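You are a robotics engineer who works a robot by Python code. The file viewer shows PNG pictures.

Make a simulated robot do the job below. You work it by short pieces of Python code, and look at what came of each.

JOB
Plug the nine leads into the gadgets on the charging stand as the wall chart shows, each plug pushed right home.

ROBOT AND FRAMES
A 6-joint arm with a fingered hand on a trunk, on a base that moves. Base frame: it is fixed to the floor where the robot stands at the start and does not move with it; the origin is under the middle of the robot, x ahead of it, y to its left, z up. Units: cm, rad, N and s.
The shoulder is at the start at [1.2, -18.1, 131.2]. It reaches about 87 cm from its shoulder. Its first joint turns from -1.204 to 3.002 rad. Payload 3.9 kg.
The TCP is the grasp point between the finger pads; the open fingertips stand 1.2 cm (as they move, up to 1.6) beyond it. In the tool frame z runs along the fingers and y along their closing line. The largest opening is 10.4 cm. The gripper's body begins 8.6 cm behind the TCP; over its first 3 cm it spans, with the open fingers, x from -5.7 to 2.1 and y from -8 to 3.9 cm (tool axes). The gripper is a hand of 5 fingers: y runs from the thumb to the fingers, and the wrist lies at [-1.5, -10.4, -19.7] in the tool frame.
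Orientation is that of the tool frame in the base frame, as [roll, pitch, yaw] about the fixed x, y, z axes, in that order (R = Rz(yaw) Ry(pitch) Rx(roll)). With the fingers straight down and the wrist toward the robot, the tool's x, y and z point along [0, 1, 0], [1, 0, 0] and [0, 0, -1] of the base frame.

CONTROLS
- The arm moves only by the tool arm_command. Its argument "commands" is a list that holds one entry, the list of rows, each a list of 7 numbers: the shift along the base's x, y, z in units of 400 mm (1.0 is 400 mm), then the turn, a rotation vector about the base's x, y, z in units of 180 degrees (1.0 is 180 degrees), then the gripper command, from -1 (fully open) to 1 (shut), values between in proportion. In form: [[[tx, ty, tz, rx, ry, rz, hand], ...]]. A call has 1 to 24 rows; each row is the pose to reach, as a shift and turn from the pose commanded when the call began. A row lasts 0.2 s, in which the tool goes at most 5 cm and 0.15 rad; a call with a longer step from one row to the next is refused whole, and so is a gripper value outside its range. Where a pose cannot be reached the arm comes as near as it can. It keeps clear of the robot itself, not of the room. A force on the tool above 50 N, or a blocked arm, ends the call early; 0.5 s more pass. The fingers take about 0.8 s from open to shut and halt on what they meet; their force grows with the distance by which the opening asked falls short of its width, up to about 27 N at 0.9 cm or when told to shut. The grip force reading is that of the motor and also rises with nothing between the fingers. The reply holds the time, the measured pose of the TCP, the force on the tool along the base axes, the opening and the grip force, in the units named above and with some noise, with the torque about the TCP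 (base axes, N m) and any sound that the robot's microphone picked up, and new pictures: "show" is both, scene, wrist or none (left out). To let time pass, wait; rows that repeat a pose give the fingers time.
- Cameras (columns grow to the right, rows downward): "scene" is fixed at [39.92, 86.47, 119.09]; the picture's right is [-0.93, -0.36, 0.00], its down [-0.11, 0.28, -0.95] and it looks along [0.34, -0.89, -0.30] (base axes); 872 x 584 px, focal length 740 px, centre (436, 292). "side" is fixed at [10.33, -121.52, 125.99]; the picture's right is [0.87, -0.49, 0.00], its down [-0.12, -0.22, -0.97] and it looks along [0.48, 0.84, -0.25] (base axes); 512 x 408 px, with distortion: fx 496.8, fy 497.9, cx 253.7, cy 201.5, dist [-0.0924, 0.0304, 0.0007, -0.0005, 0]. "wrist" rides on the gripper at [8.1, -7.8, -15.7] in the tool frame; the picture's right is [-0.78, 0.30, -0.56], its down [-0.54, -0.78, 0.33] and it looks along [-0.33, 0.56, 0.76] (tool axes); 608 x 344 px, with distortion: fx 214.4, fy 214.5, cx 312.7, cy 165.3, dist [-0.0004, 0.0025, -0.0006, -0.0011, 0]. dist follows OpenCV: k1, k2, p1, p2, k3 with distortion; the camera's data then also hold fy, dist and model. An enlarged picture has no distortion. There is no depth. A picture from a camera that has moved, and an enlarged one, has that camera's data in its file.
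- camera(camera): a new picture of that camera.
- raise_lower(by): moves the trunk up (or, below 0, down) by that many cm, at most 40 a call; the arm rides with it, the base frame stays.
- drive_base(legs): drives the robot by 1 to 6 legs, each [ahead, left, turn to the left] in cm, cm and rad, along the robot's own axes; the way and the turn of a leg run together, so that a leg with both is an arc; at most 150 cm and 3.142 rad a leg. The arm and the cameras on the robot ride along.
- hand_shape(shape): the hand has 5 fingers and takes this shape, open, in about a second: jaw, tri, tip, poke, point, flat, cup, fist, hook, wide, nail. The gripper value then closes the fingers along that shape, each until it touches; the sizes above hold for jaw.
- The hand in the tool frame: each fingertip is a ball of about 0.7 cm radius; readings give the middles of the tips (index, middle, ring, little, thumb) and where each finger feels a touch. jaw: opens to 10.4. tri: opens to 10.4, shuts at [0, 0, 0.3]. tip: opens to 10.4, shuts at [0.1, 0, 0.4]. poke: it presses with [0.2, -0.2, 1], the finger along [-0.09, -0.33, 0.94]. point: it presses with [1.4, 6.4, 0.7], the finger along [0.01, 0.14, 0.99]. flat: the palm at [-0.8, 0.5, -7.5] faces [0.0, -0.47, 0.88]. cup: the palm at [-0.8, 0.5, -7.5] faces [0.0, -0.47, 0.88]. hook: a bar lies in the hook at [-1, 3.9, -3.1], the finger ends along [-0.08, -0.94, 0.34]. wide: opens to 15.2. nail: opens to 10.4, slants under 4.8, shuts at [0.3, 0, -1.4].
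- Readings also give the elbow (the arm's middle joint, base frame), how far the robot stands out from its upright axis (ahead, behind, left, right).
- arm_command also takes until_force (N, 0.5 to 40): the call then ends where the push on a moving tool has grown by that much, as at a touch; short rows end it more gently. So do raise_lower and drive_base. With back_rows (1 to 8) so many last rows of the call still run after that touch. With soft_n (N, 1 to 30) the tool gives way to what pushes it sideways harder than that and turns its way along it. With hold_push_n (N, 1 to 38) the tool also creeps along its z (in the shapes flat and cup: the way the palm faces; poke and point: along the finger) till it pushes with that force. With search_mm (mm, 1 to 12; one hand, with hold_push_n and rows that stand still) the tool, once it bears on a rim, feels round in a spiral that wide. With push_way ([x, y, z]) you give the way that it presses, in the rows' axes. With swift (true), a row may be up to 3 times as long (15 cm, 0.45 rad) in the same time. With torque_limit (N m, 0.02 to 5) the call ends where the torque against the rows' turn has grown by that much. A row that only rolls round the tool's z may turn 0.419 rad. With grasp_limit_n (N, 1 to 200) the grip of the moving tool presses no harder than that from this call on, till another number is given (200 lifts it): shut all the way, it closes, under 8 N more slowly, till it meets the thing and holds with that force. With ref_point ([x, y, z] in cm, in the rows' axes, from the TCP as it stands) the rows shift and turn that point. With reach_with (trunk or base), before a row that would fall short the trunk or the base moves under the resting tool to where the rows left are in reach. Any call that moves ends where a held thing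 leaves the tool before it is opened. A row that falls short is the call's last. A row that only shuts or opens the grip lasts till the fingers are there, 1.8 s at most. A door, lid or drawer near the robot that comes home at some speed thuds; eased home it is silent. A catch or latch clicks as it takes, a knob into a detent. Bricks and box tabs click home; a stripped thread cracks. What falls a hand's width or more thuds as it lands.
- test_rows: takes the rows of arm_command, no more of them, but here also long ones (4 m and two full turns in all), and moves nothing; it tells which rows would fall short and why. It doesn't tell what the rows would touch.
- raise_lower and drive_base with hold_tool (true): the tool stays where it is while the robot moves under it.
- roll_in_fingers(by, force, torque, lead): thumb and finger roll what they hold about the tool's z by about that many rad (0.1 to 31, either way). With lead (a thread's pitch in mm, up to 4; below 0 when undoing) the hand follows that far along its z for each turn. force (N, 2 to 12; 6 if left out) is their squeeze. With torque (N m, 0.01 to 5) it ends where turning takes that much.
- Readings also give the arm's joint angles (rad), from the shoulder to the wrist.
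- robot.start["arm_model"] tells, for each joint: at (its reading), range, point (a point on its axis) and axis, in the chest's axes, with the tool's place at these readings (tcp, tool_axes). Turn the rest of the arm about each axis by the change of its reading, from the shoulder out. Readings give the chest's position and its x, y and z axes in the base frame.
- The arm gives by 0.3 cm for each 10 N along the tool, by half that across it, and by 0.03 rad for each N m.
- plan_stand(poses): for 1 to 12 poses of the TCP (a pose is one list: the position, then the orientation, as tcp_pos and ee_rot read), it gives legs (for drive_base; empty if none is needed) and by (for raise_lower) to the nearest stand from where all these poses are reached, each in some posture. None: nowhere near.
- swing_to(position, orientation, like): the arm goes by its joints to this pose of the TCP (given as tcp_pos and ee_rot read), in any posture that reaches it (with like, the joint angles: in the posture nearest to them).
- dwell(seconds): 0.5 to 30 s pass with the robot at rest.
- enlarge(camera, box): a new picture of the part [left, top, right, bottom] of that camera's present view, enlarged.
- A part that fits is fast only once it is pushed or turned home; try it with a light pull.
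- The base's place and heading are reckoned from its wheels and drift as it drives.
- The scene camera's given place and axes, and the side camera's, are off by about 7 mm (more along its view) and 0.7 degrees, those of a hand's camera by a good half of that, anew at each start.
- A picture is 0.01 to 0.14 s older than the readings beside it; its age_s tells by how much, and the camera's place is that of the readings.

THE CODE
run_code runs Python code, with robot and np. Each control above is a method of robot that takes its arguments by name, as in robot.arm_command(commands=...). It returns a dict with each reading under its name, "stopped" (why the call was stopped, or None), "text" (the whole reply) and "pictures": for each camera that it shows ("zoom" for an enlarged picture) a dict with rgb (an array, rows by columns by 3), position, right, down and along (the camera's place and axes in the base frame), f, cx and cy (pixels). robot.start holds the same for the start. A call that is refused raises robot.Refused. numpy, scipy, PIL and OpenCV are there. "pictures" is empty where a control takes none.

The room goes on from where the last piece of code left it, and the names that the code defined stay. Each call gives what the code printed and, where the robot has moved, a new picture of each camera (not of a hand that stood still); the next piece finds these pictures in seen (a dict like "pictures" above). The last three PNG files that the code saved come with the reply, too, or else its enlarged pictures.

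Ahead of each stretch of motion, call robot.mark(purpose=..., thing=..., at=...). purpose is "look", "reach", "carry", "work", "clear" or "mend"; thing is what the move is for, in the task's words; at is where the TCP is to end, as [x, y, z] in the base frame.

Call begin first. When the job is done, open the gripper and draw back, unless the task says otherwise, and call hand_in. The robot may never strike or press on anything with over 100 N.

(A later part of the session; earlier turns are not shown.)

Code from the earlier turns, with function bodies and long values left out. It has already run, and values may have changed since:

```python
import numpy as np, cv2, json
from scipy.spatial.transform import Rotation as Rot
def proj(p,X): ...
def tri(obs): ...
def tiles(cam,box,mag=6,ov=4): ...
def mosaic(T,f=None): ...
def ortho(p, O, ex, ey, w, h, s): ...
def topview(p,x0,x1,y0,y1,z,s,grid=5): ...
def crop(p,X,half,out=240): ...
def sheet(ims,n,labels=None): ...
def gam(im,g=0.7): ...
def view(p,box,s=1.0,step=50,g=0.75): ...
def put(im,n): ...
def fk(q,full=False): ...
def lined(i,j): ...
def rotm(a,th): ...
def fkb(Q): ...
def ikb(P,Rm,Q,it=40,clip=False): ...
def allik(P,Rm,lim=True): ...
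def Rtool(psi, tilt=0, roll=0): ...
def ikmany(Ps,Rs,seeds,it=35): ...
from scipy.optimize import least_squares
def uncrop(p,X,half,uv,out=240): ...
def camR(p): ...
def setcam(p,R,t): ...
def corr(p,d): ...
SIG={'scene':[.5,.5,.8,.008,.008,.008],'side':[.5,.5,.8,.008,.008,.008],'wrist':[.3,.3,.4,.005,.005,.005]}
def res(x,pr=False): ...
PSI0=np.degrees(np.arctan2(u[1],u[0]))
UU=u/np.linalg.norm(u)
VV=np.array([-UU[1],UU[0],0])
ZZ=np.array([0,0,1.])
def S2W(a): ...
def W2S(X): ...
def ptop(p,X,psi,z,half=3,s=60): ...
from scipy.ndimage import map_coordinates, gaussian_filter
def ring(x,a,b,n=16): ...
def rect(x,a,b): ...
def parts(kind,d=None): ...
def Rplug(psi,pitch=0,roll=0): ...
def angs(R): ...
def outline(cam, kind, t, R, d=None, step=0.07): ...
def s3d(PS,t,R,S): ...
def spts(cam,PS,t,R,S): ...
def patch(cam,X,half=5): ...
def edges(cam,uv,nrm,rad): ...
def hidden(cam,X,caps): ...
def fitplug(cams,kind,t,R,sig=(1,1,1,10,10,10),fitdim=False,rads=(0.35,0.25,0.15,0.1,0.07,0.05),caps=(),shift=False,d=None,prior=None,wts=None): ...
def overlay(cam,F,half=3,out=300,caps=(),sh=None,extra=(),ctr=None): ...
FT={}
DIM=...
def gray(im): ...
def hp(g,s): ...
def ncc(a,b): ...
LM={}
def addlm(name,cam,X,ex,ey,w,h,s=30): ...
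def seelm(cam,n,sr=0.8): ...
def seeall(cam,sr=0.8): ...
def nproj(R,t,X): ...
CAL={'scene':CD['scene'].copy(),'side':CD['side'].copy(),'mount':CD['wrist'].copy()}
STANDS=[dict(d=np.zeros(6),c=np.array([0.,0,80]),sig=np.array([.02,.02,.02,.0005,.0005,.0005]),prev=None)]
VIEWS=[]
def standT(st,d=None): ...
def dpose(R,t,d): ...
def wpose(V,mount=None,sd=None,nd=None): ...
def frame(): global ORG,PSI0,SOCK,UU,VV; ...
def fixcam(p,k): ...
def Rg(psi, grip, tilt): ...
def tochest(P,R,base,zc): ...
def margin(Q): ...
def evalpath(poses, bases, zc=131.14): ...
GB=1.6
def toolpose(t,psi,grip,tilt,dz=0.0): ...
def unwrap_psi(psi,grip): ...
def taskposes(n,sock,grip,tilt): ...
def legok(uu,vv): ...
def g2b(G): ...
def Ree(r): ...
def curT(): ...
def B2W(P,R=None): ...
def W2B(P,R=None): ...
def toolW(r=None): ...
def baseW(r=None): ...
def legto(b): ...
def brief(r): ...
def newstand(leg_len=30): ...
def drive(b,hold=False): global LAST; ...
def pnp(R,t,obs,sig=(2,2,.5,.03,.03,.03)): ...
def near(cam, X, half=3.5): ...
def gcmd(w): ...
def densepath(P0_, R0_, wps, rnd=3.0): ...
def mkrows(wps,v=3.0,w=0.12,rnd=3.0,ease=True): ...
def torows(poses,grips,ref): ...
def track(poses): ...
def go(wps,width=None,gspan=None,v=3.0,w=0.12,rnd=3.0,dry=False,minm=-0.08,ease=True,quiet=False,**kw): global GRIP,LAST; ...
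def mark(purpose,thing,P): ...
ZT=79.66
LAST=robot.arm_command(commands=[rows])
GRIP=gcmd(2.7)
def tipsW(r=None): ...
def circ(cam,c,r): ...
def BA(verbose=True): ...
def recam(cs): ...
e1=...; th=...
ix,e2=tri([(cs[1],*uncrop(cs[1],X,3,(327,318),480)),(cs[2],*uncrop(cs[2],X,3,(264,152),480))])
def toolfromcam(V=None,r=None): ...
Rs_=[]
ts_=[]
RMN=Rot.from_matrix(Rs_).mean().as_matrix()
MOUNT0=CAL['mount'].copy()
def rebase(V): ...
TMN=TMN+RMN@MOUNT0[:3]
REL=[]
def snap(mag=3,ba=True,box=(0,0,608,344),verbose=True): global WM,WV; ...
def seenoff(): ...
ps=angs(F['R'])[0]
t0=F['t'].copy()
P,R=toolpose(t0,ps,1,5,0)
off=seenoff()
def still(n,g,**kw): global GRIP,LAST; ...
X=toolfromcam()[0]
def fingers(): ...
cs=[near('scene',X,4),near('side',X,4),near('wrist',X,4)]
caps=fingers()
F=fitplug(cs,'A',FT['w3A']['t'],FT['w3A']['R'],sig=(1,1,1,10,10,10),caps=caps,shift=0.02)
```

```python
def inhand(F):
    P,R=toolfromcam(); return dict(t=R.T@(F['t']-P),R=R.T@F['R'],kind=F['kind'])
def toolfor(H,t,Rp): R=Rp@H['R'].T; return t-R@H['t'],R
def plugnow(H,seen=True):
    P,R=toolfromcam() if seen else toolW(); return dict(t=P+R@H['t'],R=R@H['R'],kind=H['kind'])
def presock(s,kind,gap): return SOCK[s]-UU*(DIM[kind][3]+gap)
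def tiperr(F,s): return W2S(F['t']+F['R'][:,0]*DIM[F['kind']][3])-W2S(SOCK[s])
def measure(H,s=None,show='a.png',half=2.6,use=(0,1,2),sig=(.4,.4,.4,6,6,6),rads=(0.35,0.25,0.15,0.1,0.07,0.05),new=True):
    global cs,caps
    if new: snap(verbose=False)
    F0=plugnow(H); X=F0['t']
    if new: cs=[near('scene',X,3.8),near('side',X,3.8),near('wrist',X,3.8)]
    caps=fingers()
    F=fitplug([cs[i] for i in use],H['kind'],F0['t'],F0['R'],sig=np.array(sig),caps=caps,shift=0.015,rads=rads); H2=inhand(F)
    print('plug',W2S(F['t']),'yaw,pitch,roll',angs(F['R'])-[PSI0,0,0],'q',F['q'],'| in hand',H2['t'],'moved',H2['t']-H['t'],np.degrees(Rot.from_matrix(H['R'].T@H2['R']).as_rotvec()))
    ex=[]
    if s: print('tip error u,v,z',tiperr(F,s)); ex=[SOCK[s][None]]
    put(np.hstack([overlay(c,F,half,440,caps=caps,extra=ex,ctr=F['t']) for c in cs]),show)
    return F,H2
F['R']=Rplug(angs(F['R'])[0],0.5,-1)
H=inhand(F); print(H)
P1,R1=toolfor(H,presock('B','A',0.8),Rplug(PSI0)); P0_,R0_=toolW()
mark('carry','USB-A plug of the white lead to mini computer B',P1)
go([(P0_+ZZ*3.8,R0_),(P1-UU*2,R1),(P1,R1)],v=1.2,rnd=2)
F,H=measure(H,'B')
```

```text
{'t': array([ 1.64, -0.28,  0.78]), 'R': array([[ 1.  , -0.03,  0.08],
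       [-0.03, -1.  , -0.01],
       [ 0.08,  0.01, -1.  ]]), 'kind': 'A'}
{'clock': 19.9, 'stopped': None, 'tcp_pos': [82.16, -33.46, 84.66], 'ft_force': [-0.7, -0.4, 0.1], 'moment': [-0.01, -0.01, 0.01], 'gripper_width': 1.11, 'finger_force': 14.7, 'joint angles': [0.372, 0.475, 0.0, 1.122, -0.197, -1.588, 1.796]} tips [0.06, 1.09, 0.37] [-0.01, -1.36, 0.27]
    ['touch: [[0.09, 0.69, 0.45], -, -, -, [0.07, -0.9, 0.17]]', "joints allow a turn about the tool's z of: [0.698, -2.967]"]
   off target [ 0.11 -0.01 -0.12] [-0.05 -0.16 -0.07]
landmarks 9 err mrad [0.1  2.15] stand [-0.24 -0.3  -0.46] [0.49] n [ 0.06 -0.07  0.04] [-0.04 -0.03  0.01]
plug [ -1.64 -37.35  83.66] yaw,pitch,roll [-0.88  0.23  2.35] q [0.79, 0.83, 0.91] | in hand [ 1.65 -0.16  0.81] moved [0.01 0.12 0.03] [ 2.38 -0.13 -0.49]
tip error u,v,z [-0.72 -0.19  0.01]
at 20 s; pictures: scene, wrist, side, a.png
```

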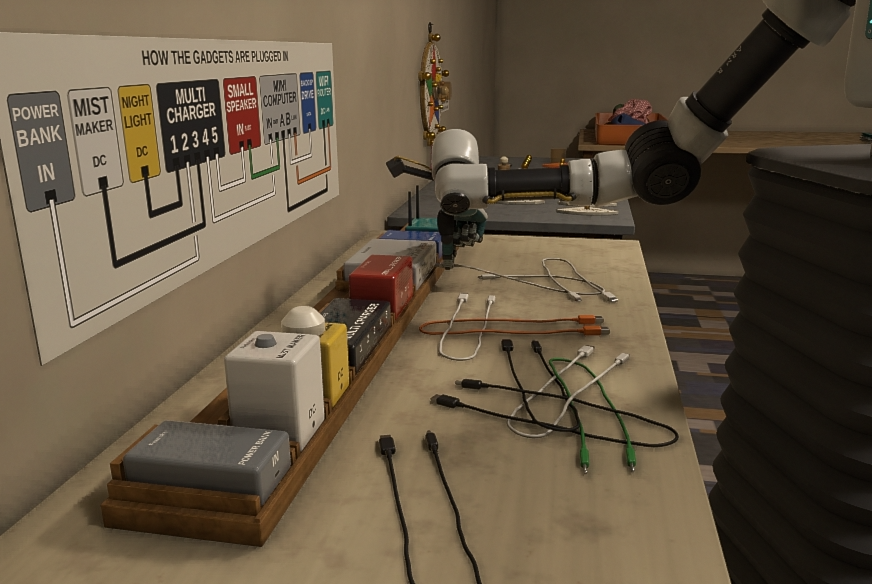

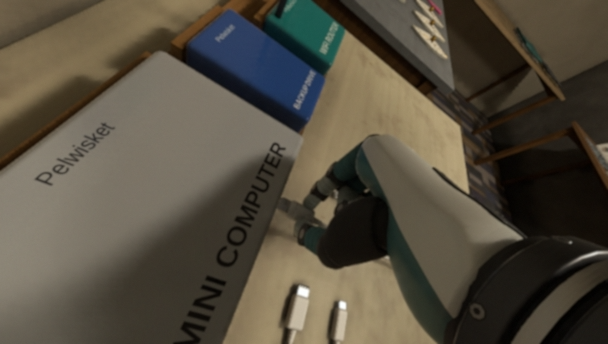

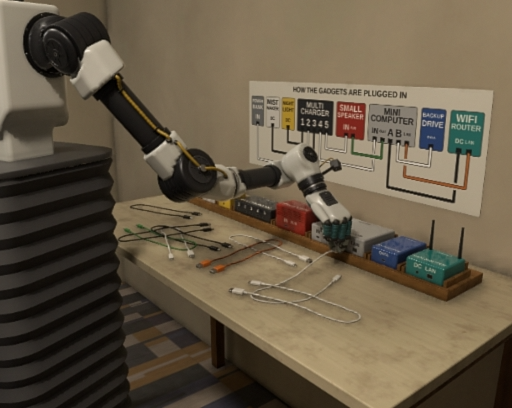

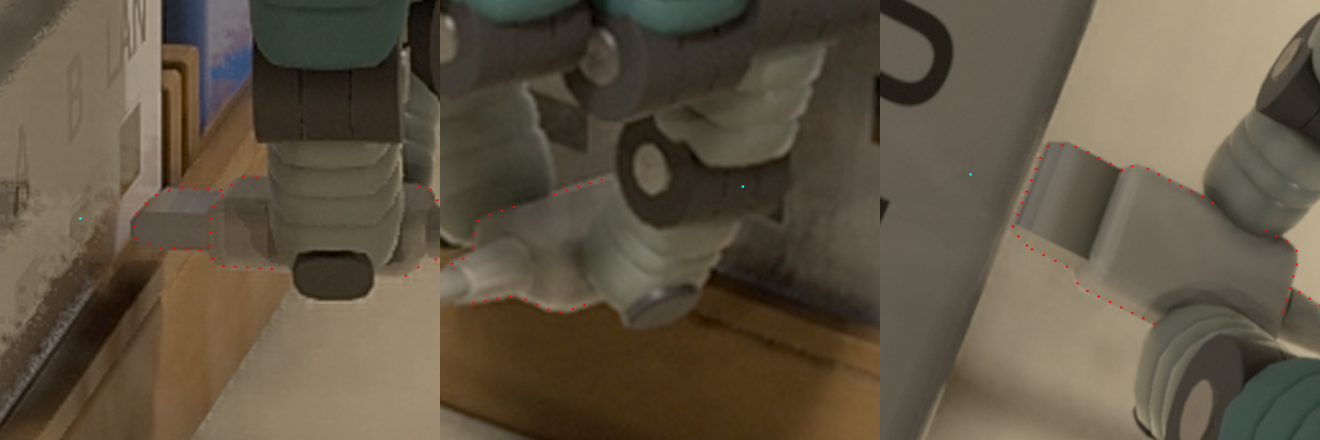

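```python
def delta_to(F,t,Rp):
    # tool pose (as read) that takes the plug from its seen pose F to t,Rp
    P,R=toolW(); Pc,Rc=toolfromcam(); dR=Rp@F['R'].T
    return P+(t+dR@(Pc-F['t'])-Pc),dR@R
Fa=dict(F); Fa['R']=Rplug(angs(F['R'])[0],angs(F['R'])[1],1.2)
P1,R1=delta_to(Fa,presock('B','A',0.25),Rplug(PSI0))
mark('work','push the white USB-A plug into mini computer B',P1+UU*1.2)
go([(P1,R1)],v=0.3,ease=False)
F,H=measure(H,'B')
```

```text
{'clock': 20.8, 'stopped': None, 'tcp_pos': [82.5, -33.44, 84.7], 'ft_force': [-0.7, 0.4, 0.0], 'moment': [-0.03, -0.02, 0.01], 'gripper_width': 1.11, 'finger_force': 14.3, 'joint angles': [0.389, 0.464, 0.0, 1.094, -0.229, -1.574, 1.777]} tips [0.06, 1.09, 0.37] [-0.01, -1.36, 0.27]
    ['touch: [[0.05, 0.73, 0.43], -, -, -, [-0.01, -0.97, 0.29]]', "joints allow a turn about the tool's z of: [0.698, -2.793]"]
   off target [-0.14 -0.2   0.04] [0.11 0.45 0.07]
landmarks 10 err mrad [0.08 0.15] stand [-0.29 -0.43 -0.44] [0.62] n [ 0.04  0.01 -0.12] [-0.01  0.01  0.02]
plug [ -1.27 -37.24  83.65] yaw,pitch,roll [0.63 0.02 2.88] q [0.76, 0.96, 0.73] | in hand [ 1.64 -0.19  0.77] moved [-0.01 -0.04 -0.04] [ 1.57 -0.25  0.36]
tip error u,v,z [-0.35 -0.06 -0.  ]
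at 21 s; pictures: scene, wrist, side, a.png
```

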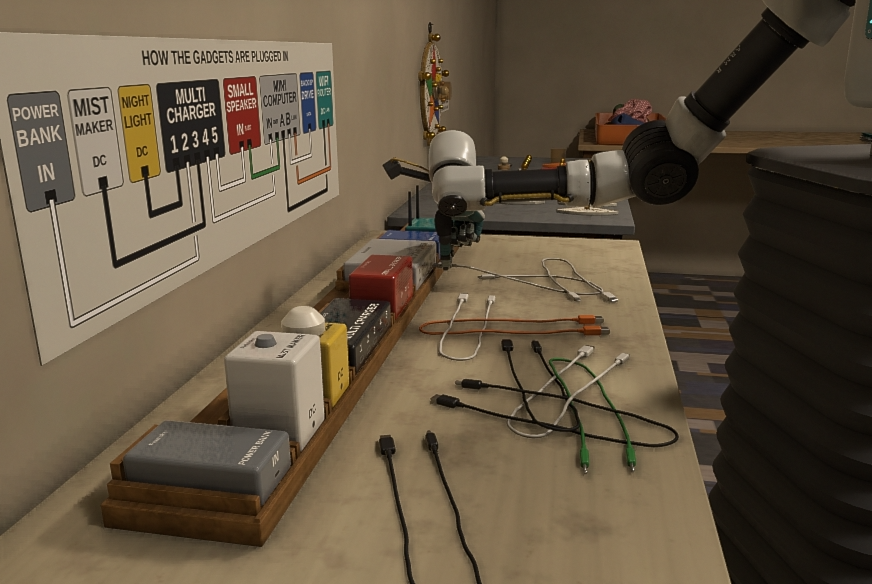

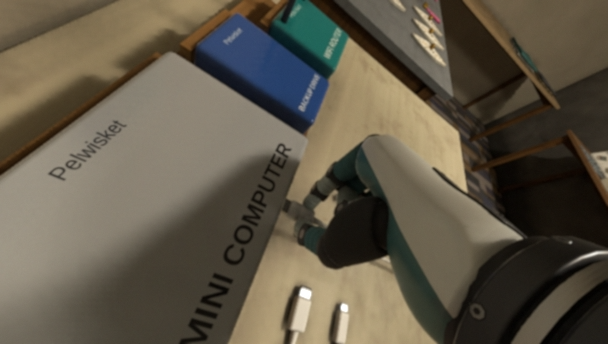

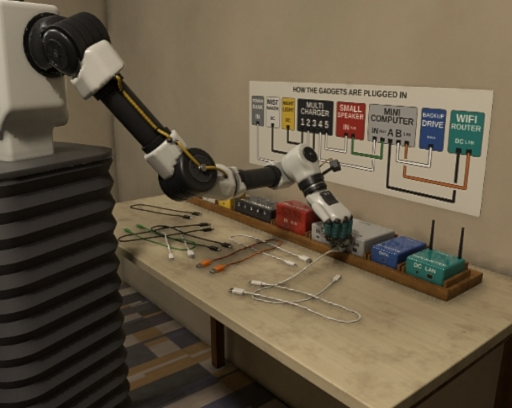

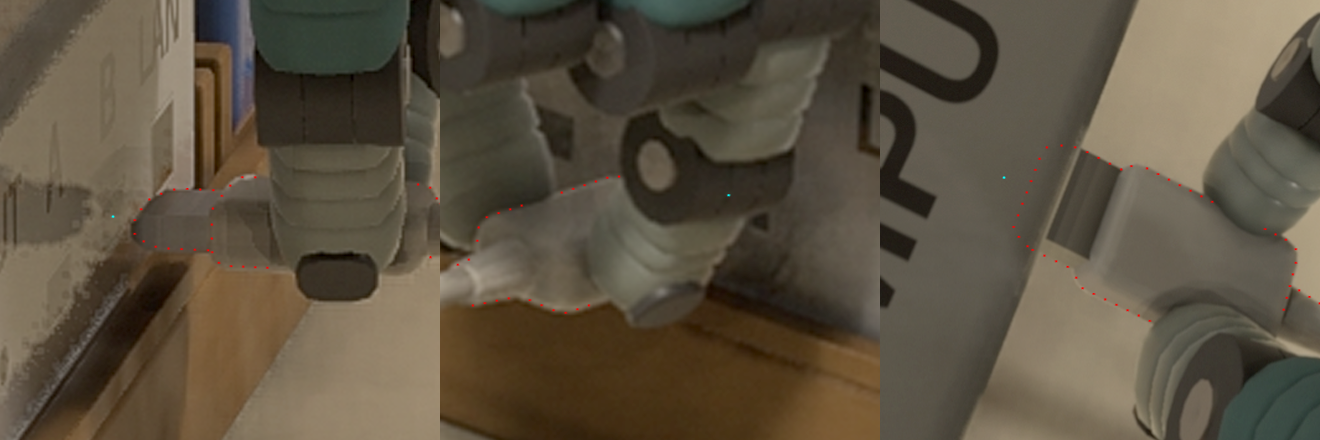

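```python
Fa=dict(F); Fa['R']=Rplug(angs(F['R'])[0]-0.3,angs(F['R'])[1],1.8)
P1,R1=delta_to(Fa,presock('B','A',0.1),Rplug(PSI0))
go([(P1,R1),(P1+UU*1.5,R1)],v=0.15,ease=False,rnd=0.01,until_force=12)
print(LAST['text'])
F,H2=measure(H,'B')
```

```text
{'clock': 23.7, 'stopped': None, 'tcp_pos': [83.85, -33.09, 84.76], 'ft_force': [-8.8, -1.3, 1.0], 'moment': [-0.02, 0.02, 0.04], 'gripper_width': 1.13, 'finger_force': 14.6, 'joint angles': [0.473, 0.435, 0.0, 0.965, -0.302, -1.529, 1.78]} tips [0.06, 1.09, 0.37] [-0.06, -1.39, 0.2]
    ['touch: [[0.02, 0.74, 0.34], -, -, -, [-0.08, -0.88, 0.14]]', "joints allow a turn about the tool's z of: [0.524, -2.793]", 'heard: snap']
   off target [-0.36  0.04  0.05] [ 0.02  0.03 -0.2 ]
clock: 23.7
tcp_pos: [83.85, -33.09, 84.76]
ee_rot: [3.105, -0.072, 0.125]
ft_force: [-8.8, -1.3, 1.0]
moment: [-0.02, 0.02, 0.04]
gripper_width: 1.13
finger_force: 14.6
shape: tip
fingertips: [[0.06, 1.09, 0.37], [-0.84, -0.15, -5.82], [-2.52, -0.45, -6.58], [-3.71, -0.55, -7.05], [-0.06, -1.39, 0.2]]
touch: [[0.02, 0.74, 0.34], -, -, -, [-0.08, -0.88, 0.14]]
joint angles: [0.473, 0.435, 0.0, 0.965, -0.302, -1.529, 1.78]
elbow: [48.67, -24.37, 105.95]
joints allow a turn about the tool's z of: [0.524, -2.793]
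trunk travel left (down, up): [-41.4, 4.3]
robot x, y, heading: [17.92, -4.53, 0.506]
stands out: [50.2, 32.4, 28.4, 60.6]
chest position: [15.68, -6.24, 131.17]
chest axes: [[0.8753, 0.4836, -0.0054], [-0.4836, 0.8753, 0.0029], [0.0061, 0.0001, 1.0]]
heard: snap
landmarks 9 err mrad [0.57 2.51] stand [-0.28 -0.44 -0.42] [0.63] n [ 0.1  -0.08 -0.09] [ 0.09 -0.05  0.07]
plug [ -0.03 -37.17  83.7 ] yaw,pitch,roll [ 3.1  -1.3   2.38] q [0.65, 0.96, 0.46] | in hand [ 1.44 -0.18  0.78] moved [-0.2   0.02  0.01] [1.25 1.33 2.82]
tip error u,v,z [0.89 0.04 0.03]
at 24 s; pictures: scene, wrist, side, a.png
```

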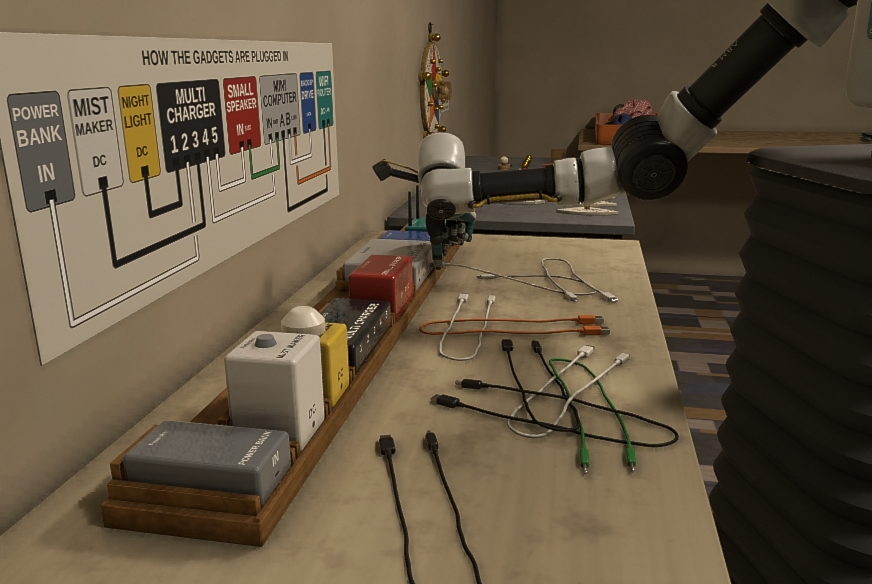

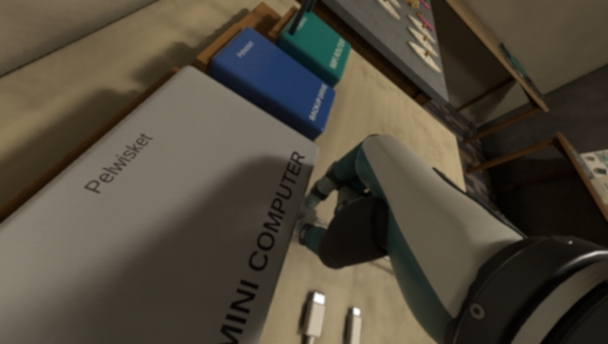

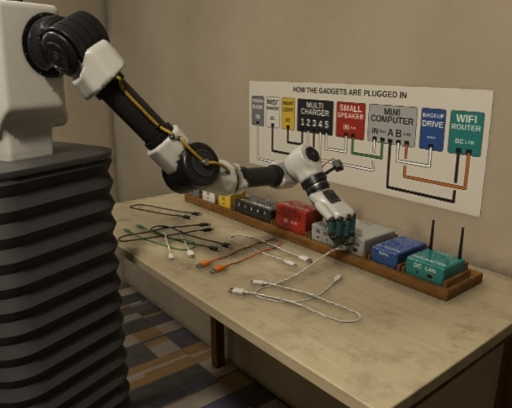

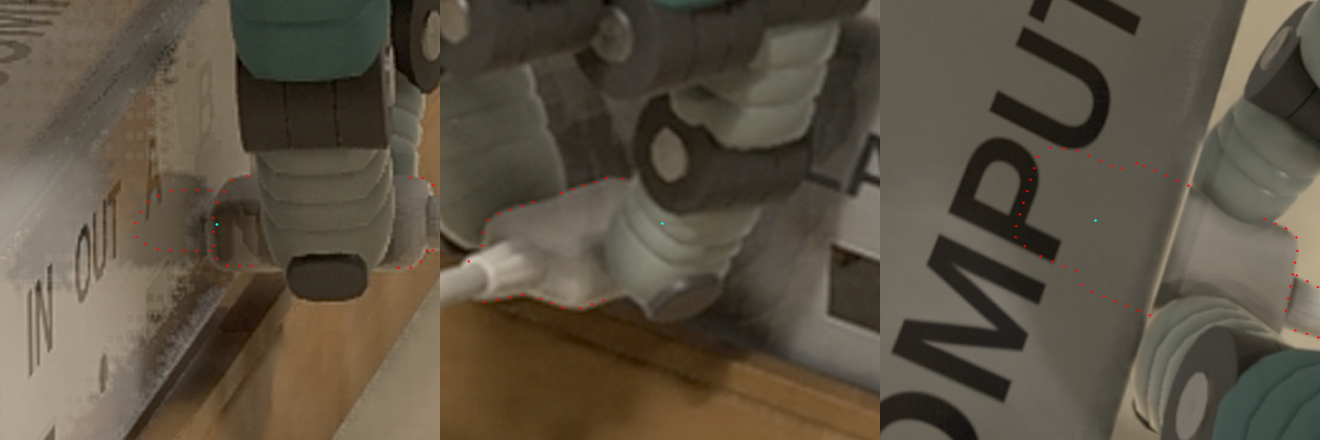

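```python
if VIEWS[-1] is WV: VIEWS.pop(); BA()
def nudge(ds,g=None,**kw):
    # rows of world shifts from the commanded pose
    global LAST,GRIP
    Rs,_=curT(); gs=g if isinstance(g,list) else [GRIP if g is None else g]*len(ds)
    LAST=robot.arm_command(commands=[[[*(Rs.T@np.array(d,float)/40).tolist(),0,0,0,float(x)] for d,x in zip(ds,gs)]],**kw); GRIP=gs[-1]
    f=np.array(LAST.get('mean force',LAST['ft_force'])); f=Rs@f
    print('tcp',W2S(toolW()[0]),'force u,v,z',np.array([f@UU,f@VV,f[2]]),'width',LAST['gripper_width'],'grip',LAST['finger_force'],LAST['stopped'],[l for l in LAST['text'].split('\n') if l.startswith(('heard','touch'))])
    return LAST
print(W2S(toolW()[0]))
mark('work','light pull on the plug in mini computer B',toolW()[0]-UU*0.3)
nudge([-UU*d for d in(0.2,0.4,0.5,0.5,0.5)])
```

```text
BA rms 0.26 mount [-0.   -0.01  0.  ] [ 0.06  0.14 -0.02] sd [0.08 0.08 0.08] [0.13 0.11 0.19]
[ -1.62 -37.32  84.3 ]
tcp [ -1.77 -37.08  84.36] force u,v,z [-2.42  1.08 -0.12] width 1.15 grip 15.5 None ['touch: [[0.14, 0.68, 0.46], -, -, -, [0.07, -0.92, 0.32]]']
at 25 s; pictures: scene, wrist, side
```

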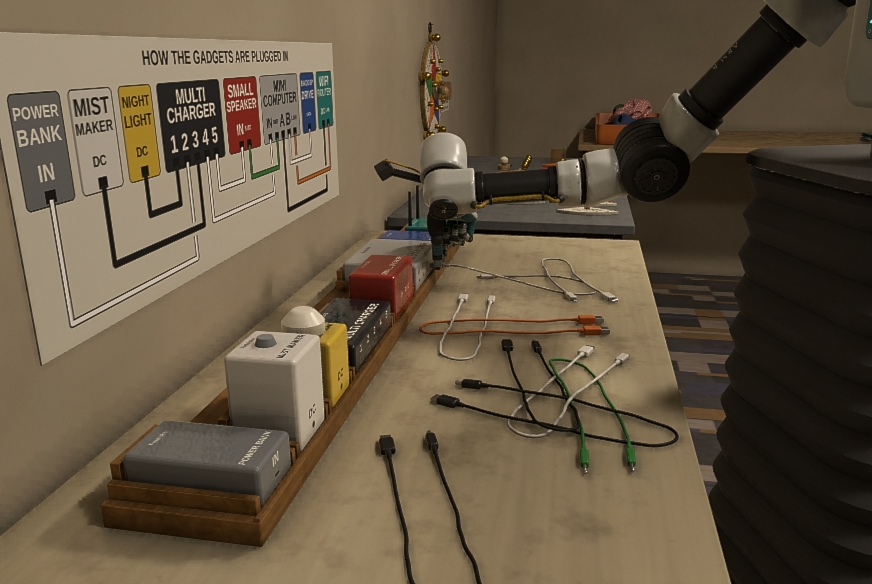

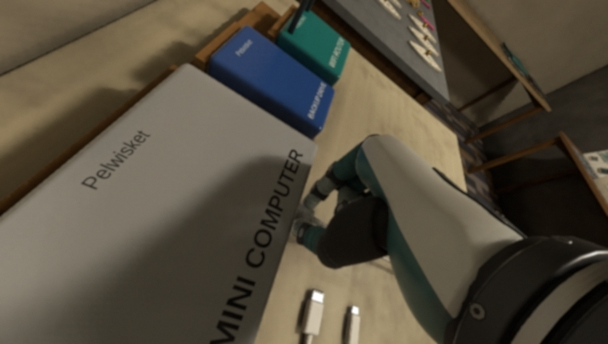

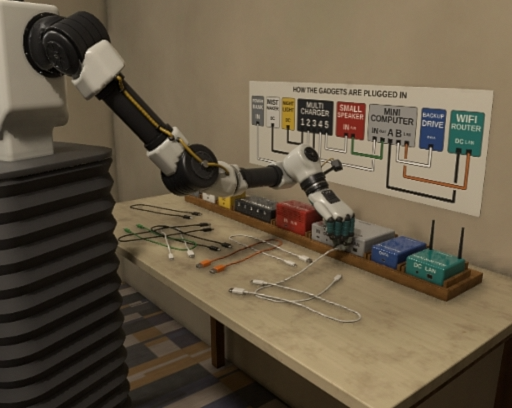

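```python
nudge([-UU*d for d in(0.2,0.37,0.37,0.37)])
def locate(n,F0=None,use=('scene','side'),sig=(1,1,.1,3,3,10),rads=(0.6,0.45,0.3,0.2,0.15,0.1,0.07,0.05),out=330,half=3,capsu=()):
    F0=F0 or FT[n]; cams=[near(k,F0['t']-F0['R'][:,0]*0.8,3.5) for k in use]; cams=[c for c in cams if c is not None]
    F=fitplug(cams,F0['kind'],F0['t'],F0['R'],sig=np.array(sig),rads=rads,shift=0.015,caps=capsu); FT[n]=F
    print(n,W2S(F['t']),angs(F['R'])-[PSI0,0,0],F['q']); return [overlay(c,F,half,out) for c in cams]
def gshift(cam,names):
    o={}
    for n in names:
        a=seelm(cam,n,0.4)
        if a is None: continue
        d=camR(cam)@np.r_[a[0],1]; l=LM[n]; nr=np.cross(l['ex'],l['ey']); X=cam['position']+d*((l['X']-cam['position'])@nr)/(d@nr)
        o[n]=np.round(W2S(X)-W2S(l['X']),2).tolist()
    return o
ims=locate('w3B')
c=near('scene',S2W([3,-35,86]),8); print(gshift(c,[n for n in LM if n[0]!='w']))
put(np.hstack(ims+[gam(crop(c,SOCK['B']-UU,3,330))]),'a.png')
```

```text
tcp [ -2.05 -37.04  84.29] force u,v,z [ 3.06  0.5  -1.44] width 1.16 grip 14.9 None ['touch: [[0.07, 0.75, 0.45], -, -, -, [0.25, -0.93, 0.3]]']
w3B [ -8.11 -43.22  80.01] [16.29  1.24 -4.64] [0.54, 0.41]
{'l_spIN': [0.0, -0.0, 0.01], 's_AUX': [-0.0, 0.02, 0.01], 'l_AUX': [0.0, -0.0, 0.0], 's_cIN': [-0.0, 0.05, 0.02], 'l_cIN': [-0.0, 0.07, 0.04], 's_OUT': [-0.0, 0.07, 0.02], 'l_OUT': [-0.0, 0.08, 0.04], 'l_B': [-0.0, 0.13, 0.05], 't_spk0': [0.01, -0.01, 0.0], 't_spk1': [0.0, -0.01, 0.0], 't_spk2': [0.0, -0.01, 0.0], 'b_spk': [-0.01, -0.01, 0.0], 't_pc1': [0.03, 0.0, 0.0], 't_pc2': [0.02, -0.01, 0.0], 't_pc3': [0.04, 0.01, 0.0], 'b_pc': [0.03, -0.01, 0.0], 'b_drv': [-0.0, 0.02, 0.0]}
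at 26 s; pictures: scene, wrist, side, a.png
```

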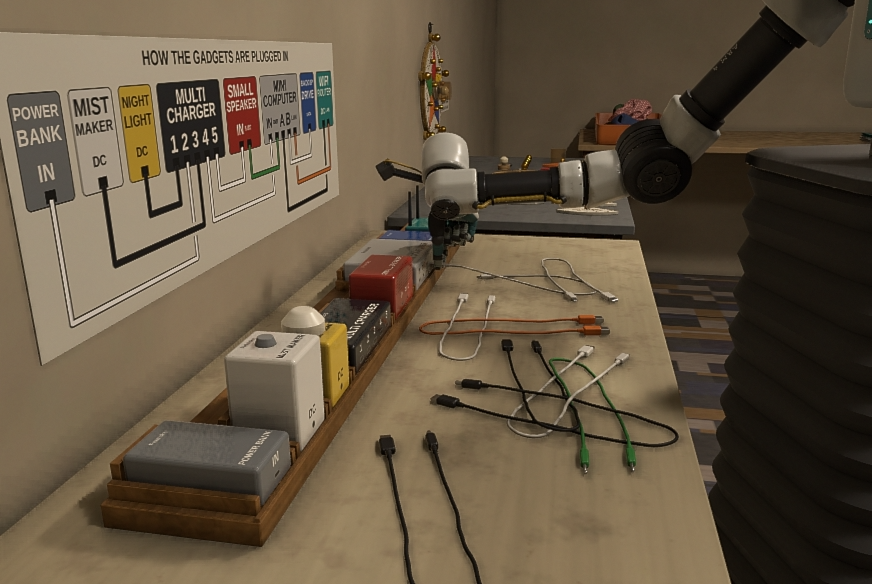

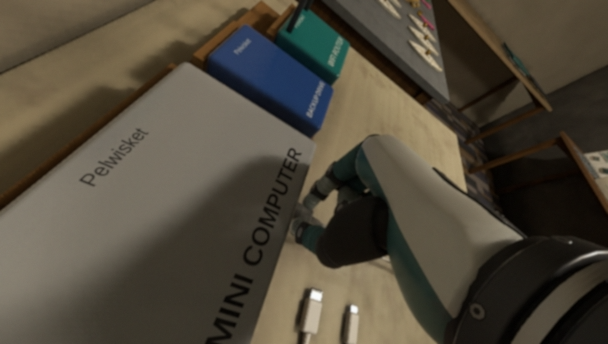

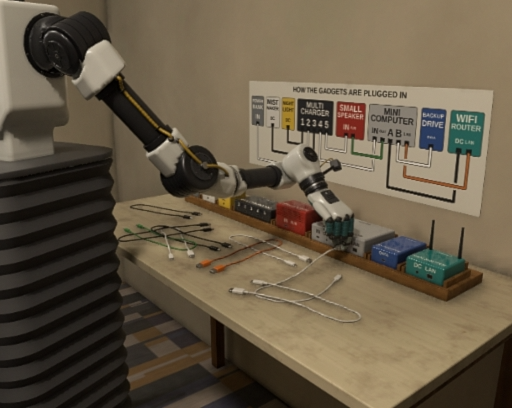

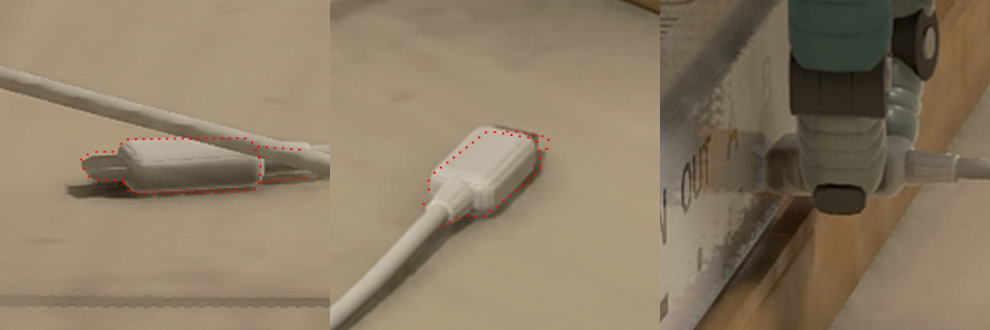

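```python
def coarse(cams,kind,t,psis,rng_=2.0,step=0.12,z=None,caps=()):
    t=np.array(t,float); t[2]=ZT+DIM[kind][2]/2 if z is None else z
    g=np.arange(-rng_,rng_+1e-6,step); D=np.stack(np.meshgrid(g,g),-1).reshape(-1,2); D=np.c_[D,np.zeros(len(D))]; best=(-1,)
    ps=[]
    for c in cams:
        p=patch(c,t,rng_+4.5)
        if p is None: continue
        sc=p['f']/((t-p['position'])@p['along']); s_=max(0.8,0.04*sc); G=255*(p['rgb']/255.)**0.7
        ps.append((p,gaussian_filter(G,(s_,s_,0),order=(0,1,0))*s_,gaussian_filter(G,(s_,s_,0),order=(1,0,0))*s_))
    for psi in psis:
        R=Rplug(psi); t1=t+R[:,0]*1.0; tot=0
        for p,gx,gy in ps:
            S,sc=outline(p,kind,t1,R,step=0.12); S=S[S[:,0]<2]; uv=spts(p,parts(kind),t1,R,S); sh=proj(p,t+D)-proj(p,t)
            U=np.clip(np.round(uv[None,:,0]+sh[:,None,0]).astype(int),0,gx.shape[1]-1); V=np.clip(np.round(uv[None,:,1]+sh[:,None,1]).astype(int),0,gx.shape[0]-1)
            a=np.linalg.norm(gx[V,U]*S[None,:,4:5]+gy[V,U]*S[None,:,5:6],axis=-1); b=np.linalg.norm(-gx[V,U]*S[None,:,5:6]+gy[V,U]*S[None,:,4:5],axis=-1)
            tot=tot+np.clip(a-b,0,12).mean(1)
        i=np.argmax(tot)
        if tot[i]>best[0]: best=(tot[i],t1+D[i],psi)
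    return best
def locate(n,at=None,psi=None,dpsi=40,rng_=1.8,use=('scene','side'),sig=(1,1,.15,5,4,10),out=330,half=3,capsu=(),z=None):
    # at: stand u,v of the body's middle ; psi: heading from the stand's axis
    F0=FT[n]; kind=F0['kind']; X=F0['t']-F0['R'][:,0]*1.0 if at is None else S2W([at[0],at[1],80.1]); p0=angs(F0['R'])[0] if psi is None else psi+PSI0
    cams=[near(k,X,2.6+rng_) for k in use]; cams=[c for c in cams if c is not None]
    s_,t,ps=coarse(cams,kind,X,p0+np.arange(-dpsi,dpsi+1,5),rng_,z=z)
    F=fitplug(cams,kind,t,Rplug(ps),sig=np.array(sig),rads=(0.25,0.2,0.15,0.1,0.07,0.05),shift=0.015,caps=capsu); FT[n]=F
    print(n,W2S(F['t']),angs(F['R'])-[PSI0,0,0],F['q'],round(s_,1)); return [overlay(c,F,half,out) for c in cams]
ZT=79.67
ims=locate('w3B'); put(np.hstack(ims),'a.png')
m,Q=evalpath(taskposes('w3B','DATA',1,5),baseW()); print(m)
```

```text
w3B [ -8.16 -43.08  80.03] [20.59  1.57 -2.33] [0.56, 0.72] 16.2
[0.27]
at 26 s; pictures: a.png
```

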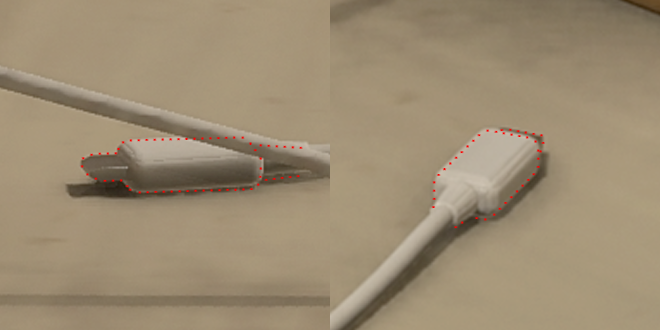

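```python
def release(w):
    still(2,gcmd(w))
mark('clear','let go of the plug in mini computer B',toolW()[0]+ZZ*3)
release(2.2)
F=FT['w3B']; P,R=toolpose(F['t'],angs(F['R'])[0],1,5,3.2); P0_,R0_=toolW()
mark('reach','USB-C plug of the white lead for the backup drive',P-ZZ*2.9)
go([(P0_+ZZ*2.8-UU*0.3,R0_),(P+ZZ*3.2,R),(P,R)],width=2.4,v=1.6,rnd=2)
snap(verbose=False)
ims=locate('w3B',use=('scene','side','wrist'),sig=(1,1,.3,30,5,10),out=440,half=2.6,capsu=fingers()); put(np.hstack(ims),'a.png')
c=near('side',SOCK['B'],5); c2=near('scene',SOCK['B'],5); put(np.hstack([gam(crop(k,SOCK['B']-UU,4,400)) for k in(c,c2)]),'b.png')
```

```text
{'clock': 27.4, 'stopped': None, 'tcp_pos': [83.31, -33.06, 84.81], 'ft_force': [1.4, 0.0, 0.0], 'moment': [0.0, -0.03, 0.0], 'gripper_width': 2.15, 'finger_force': 0.1, 'joint angles': [0.435, 0.44, 0.0, 1.026, -0.288, -1.552, 1.785]} tips [0.01, 1.76, 0.47] [0.06, -1.87, 0.26]
    ['mean force: [0.96, 0.32, -0.34]', "joints allow a turn about the tool's z of: [0.524, -2.793]"]
{'clock': 30.9, 'stopped': None, 'tcp_pos': [76.92, -40.53, 83.96], 'ft_force': [-0.2, 0.0, -0.4], 'moment': [-0.05, 0.0, 0.02], 'gripper_width': 2.44, 'finger_force': 0.1, 'joint angles': [-0.126, 0.77, 0.0, 1.518, 0.113, -1.344, 1.691]} tips [-0.01, 1.9, 0.37] [0.03, -1.96, 0.36]
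    ["joints allow a turn about the tool's z of: [1.571, -1.222]"]
   off target [ 0.11  0.04 -0.07] [ 0.11  0.35 -0.14]
landmarks 18 err mrad [0.37 0.85] stand [-0.35 -0.64 -0.43] [0.75] n [0.05 0.03 0.07] [-0.02 -0.03 -0.  ]
w3B [ -8.23 -43.04  80.05] [ 22.39  -0.02 -12.12] [0.65, 0.51, 0.63] 21.4
at 31 s; pictures: scene, wrist, side, a.png, b.png
```

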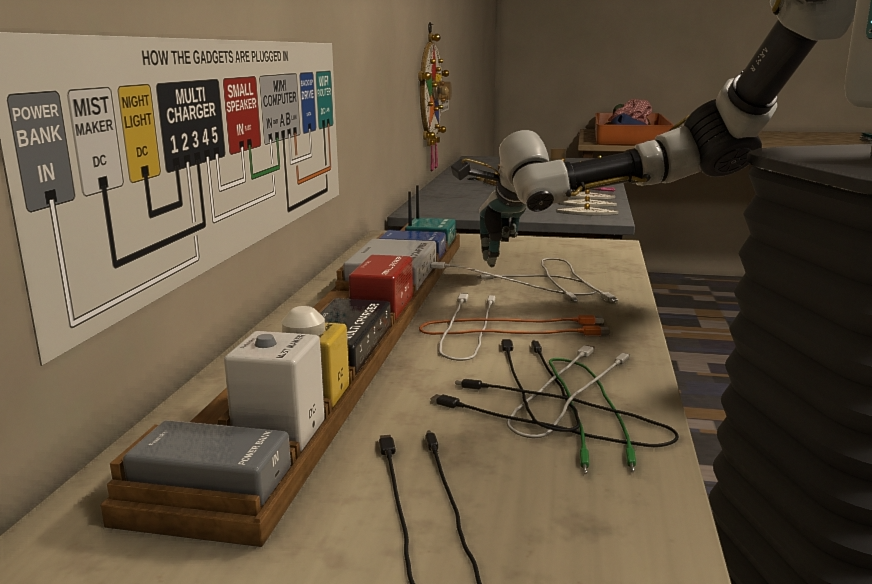

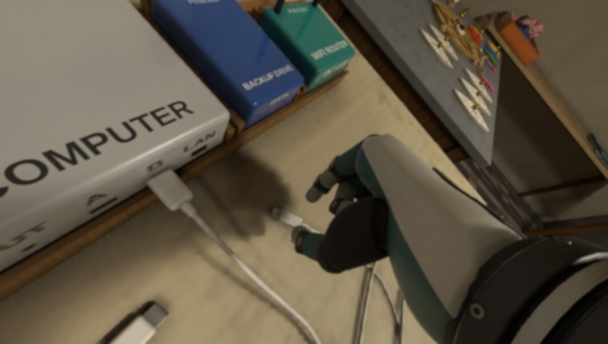

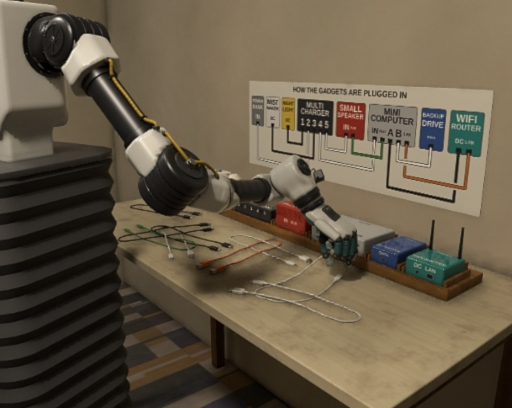

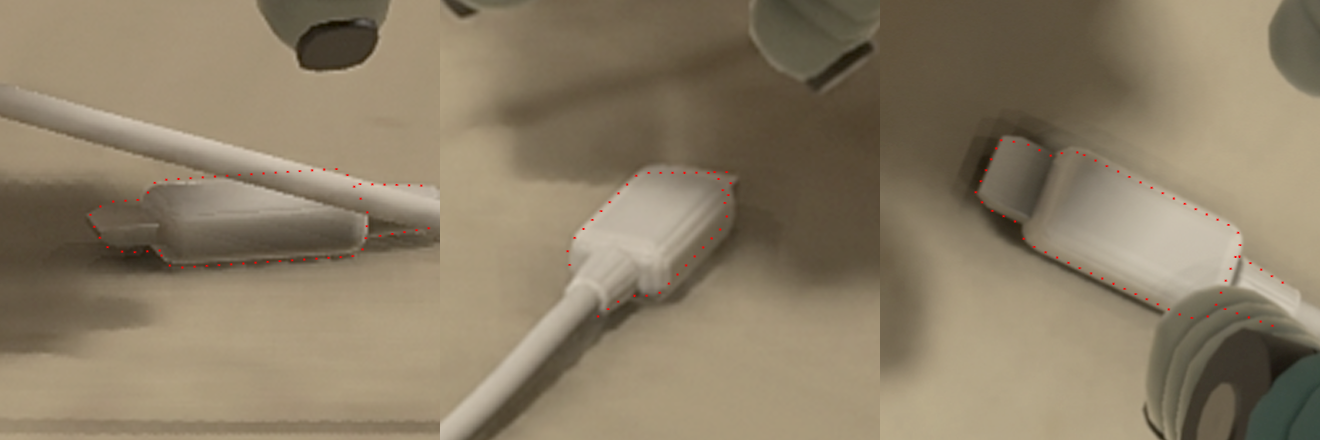

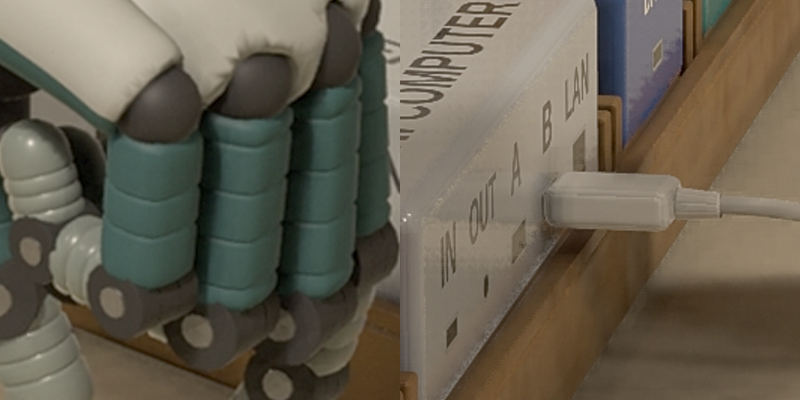

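```python
F0=FT['w3B']; cams=[near(k,F0['t']-F0['R'][:,0],3.5) for k in('scene','side','wrist')]; caps=fingers(); ims=[]
for d in([2.48,1.15,0.82,0.7,0.82,0.24],[2.48,1.2,0.72,0.7,0.82,0.24]):
    t=F0['t'].copy(); t[2]=ZT+d[2]/2
    F=fitplug(cams,'C',t,Rplug(angs(F0['R'])[0]+1),sig=np.array((1,1,.1,1,1,10)),fitdim=True,d=d,rads=(0.2,0.15,0.1,0.07,0.05),shift=0.015,caps=caps)
    print(W2S(F['t']),angs(F['R'])-[PSI0,0,0],F['d'],F['q'],F['sh'].ravel()); ims+=[overlay(c,F,2.3,440,caps=caps) for c in cams]
put(sheet(ims,3),'a.png')
```

```text
[ -8.21 -43.08  80.02] [21.62  0.26 -0.37] [2.5  1.15 0.87 0.69 0.86 0.21] [0.64, 0.67, 0.99] [ 0.    0.01  0.01 -0.01  0.    0.01]
[ -8.2  -43.08  80.01] [21.58  0.09 -0.51] [2.5  1.15 0.86 0.69 0.86 0.19] [0.66, 0.71, 0.99] [ 0.    0.01  0.01 -0.01  0.    0.  ]
at 31 s; pictures: a.png
```

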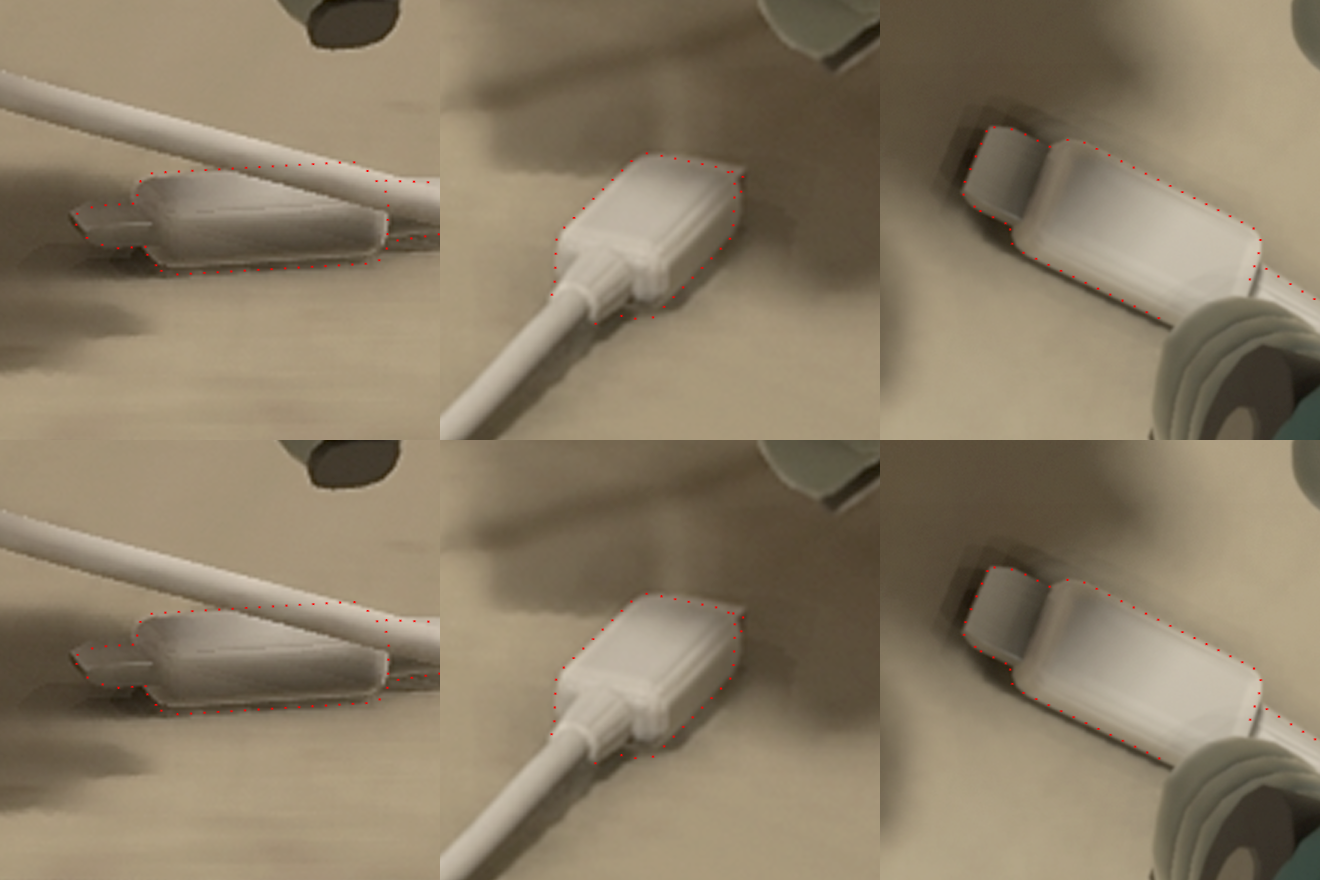

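```python
DIM['C']=[2.5,1.17,0.76,0.69,0.84,0.25]
F['d']=np.array(DIM['C']); F['t'][2]=ZT+0.38; FT['w3B']=F
def pick(n,grip,tilt,fg=15,push=2.5,gb=None,dy=0.1,dpsi=0):
    global H
    F=FT[n]; ps=angs(F['R'])[0]; t0=F['t'].copy(); t0[2]=ZT+0.72
    if gb: t0=t0-F['R'][:,0]*(gb-GB)
    P,R=toolpose(t0,ps+dpsi,grip,tilt,0); off=seenoff(); P=P-off+R[:,1]*dy; P0_,R0_=toolW()
    hz=P0_[2]-P[2]
    wps=([(P+ZZ*min(1.3,hz*0.6),R)] if hz>1.6 else [])
    if wps: go(wps,v=1.0,ease=False,quiet=True)
    go([(P-ZZ*0.45,R)],v=0.35,ease=False,until_force=2.5,quiet=True)
    tz=(tipsW()[[0,4]]+off)[:,2]-ZT; print('   tips over table',tz,'stopped' if LAST['stopped'] else 'NO TOUCH',LAST['ft_force'])
    if tz.min()>0.98: raise RuntimeError('touched too high')
    Pt,Rt=toolW(); Pt=Pt+off
    still(2,1.0,hold_push_n=push,grasp_limit_n=fg,push_way=[0,0,-1])
    T=np.array(LAST['fingertips']); mid=(T[0]+T[4])/2; t=Rt.T@(F['t']-Pt); t[1]=mid[1]+0.04
    H=dict(t=t,R=Rt.T@F['R'],kind=F['kind']); print('   in hand',H['t'])
    if abs(LAST['gripper_width']-(DIM[F['kind']][1]-0.35))>0.3: raise RuntimeError('width')
def carry(s,via=(),lift=3.8,gap=0.8,v=1.6,back=2,up=0,**kw):
    P1,R1=toolfor(H,presock(s,H['kind'],gap),Rplug(PSI0)); P0_,R0_=toolW()
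    wps=([(P0_+ZZ*lift,R0_)] if lift else [])+list(via)+[(P1-UU*back+ZZ*up,R1),(P1,R1)]
    return go(wps,v=v,rnd=2.5,**kw)
def sockP(s): return toolfor(H,presock(s,H['kind'],0.8),Rplug(PSI0))[0]
pick('w3B',1,5)
mark('carry','USB-C plug of the white lead to backup drive DATA',sockP('DATA'))
carry('DATA')
F,H=measure(H,'DATA')
```

```text
off target [-0.11 -0.06  0.02] [-0.24 -0.19 -0.06]
   off target [-0.03 -0.16  0.69] [-0.24 -0.19 -0.06]
   tips over table [0.94 0.94] stopped [-0.3, -0.3, 0.1]
{'clock': 35.4, 'stopped': None, 'tcp_pos': [76.85, -40.74, 81.46], 'ft_force': [0.0, -1.1, 5.4], 'moment': [0.07, 0.03, 0.0], 'gripper_width': 0.38, 'finger_force': 14.3, 'joint angles': [-0.106, 0.714, 0.0, 1.433, 0.049, -1.258, 1.67]} tips [0.32, 0.21, 0.2] [-0.81, -0.7, -0.02]
    ['mean force: [0.96, 0.01, 5.38]', 'touch: [[-0.03, 0.24, 0.65], -, -, -, [-0.74, -0.65, 0.59]]', "joints allow a turn about the tool's z of: [1.396, -1.222]"]
   in hand [ 1.64 -0.2   1.07]
Traceback (most recent call last):
  File "code42", line 25, in <module>
    pick('w3B',1,5)
    ~~~~^^^^^^^^^^^
  File "code42", line 19, in pick
    if abs(LAST['gripper_width']-(DIM[F['kind']][1]-0.35))>0.3: raise RuntimeError('width')
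                                                                ^^^^^^^^^^^^^^^^^^^^^^^^^^^
RuntimeError: width
at 35 s; pictures: scene, wrist, side
```

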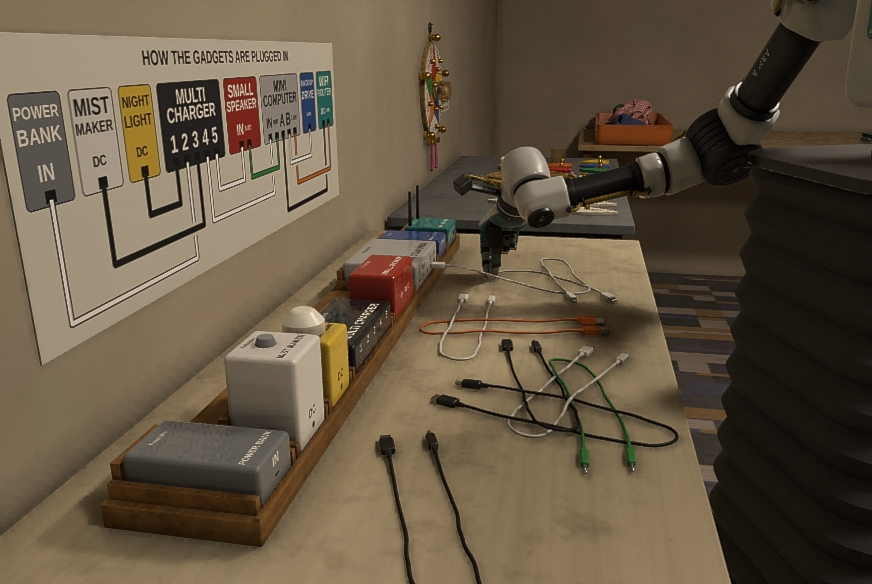

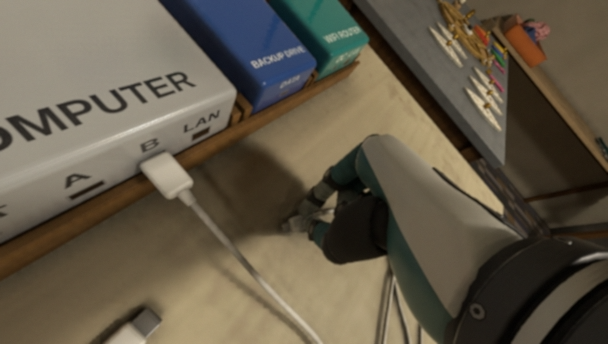

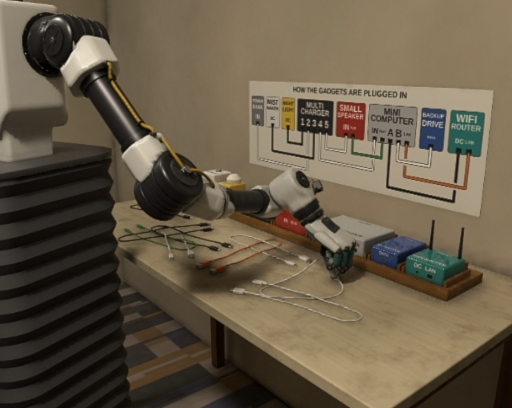

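```python
snap(verbose=False); X=toolfromcam()[0]; print(W2S(X),W2S(toolW()[0]))
cs=[near('scene',X,4),near('side',X,4),near('wrist',X,4)]
put(np.hstack([gam(crop(c,X-ZZ,3,440)) for c in cs]),'a.png')
```

```text
landmarks 17 err mrad [0.45 0.81] stand [-0.49 -1.04 -0.41] [1.08] n [ 0.12 -0.03 -0.1 ] [ 0.04 -0.09  0.  ]
[ -9.55 -43.87  81.13] [ -9.62 -43.95  81.04]
at 35 s; pictures: a.png
```

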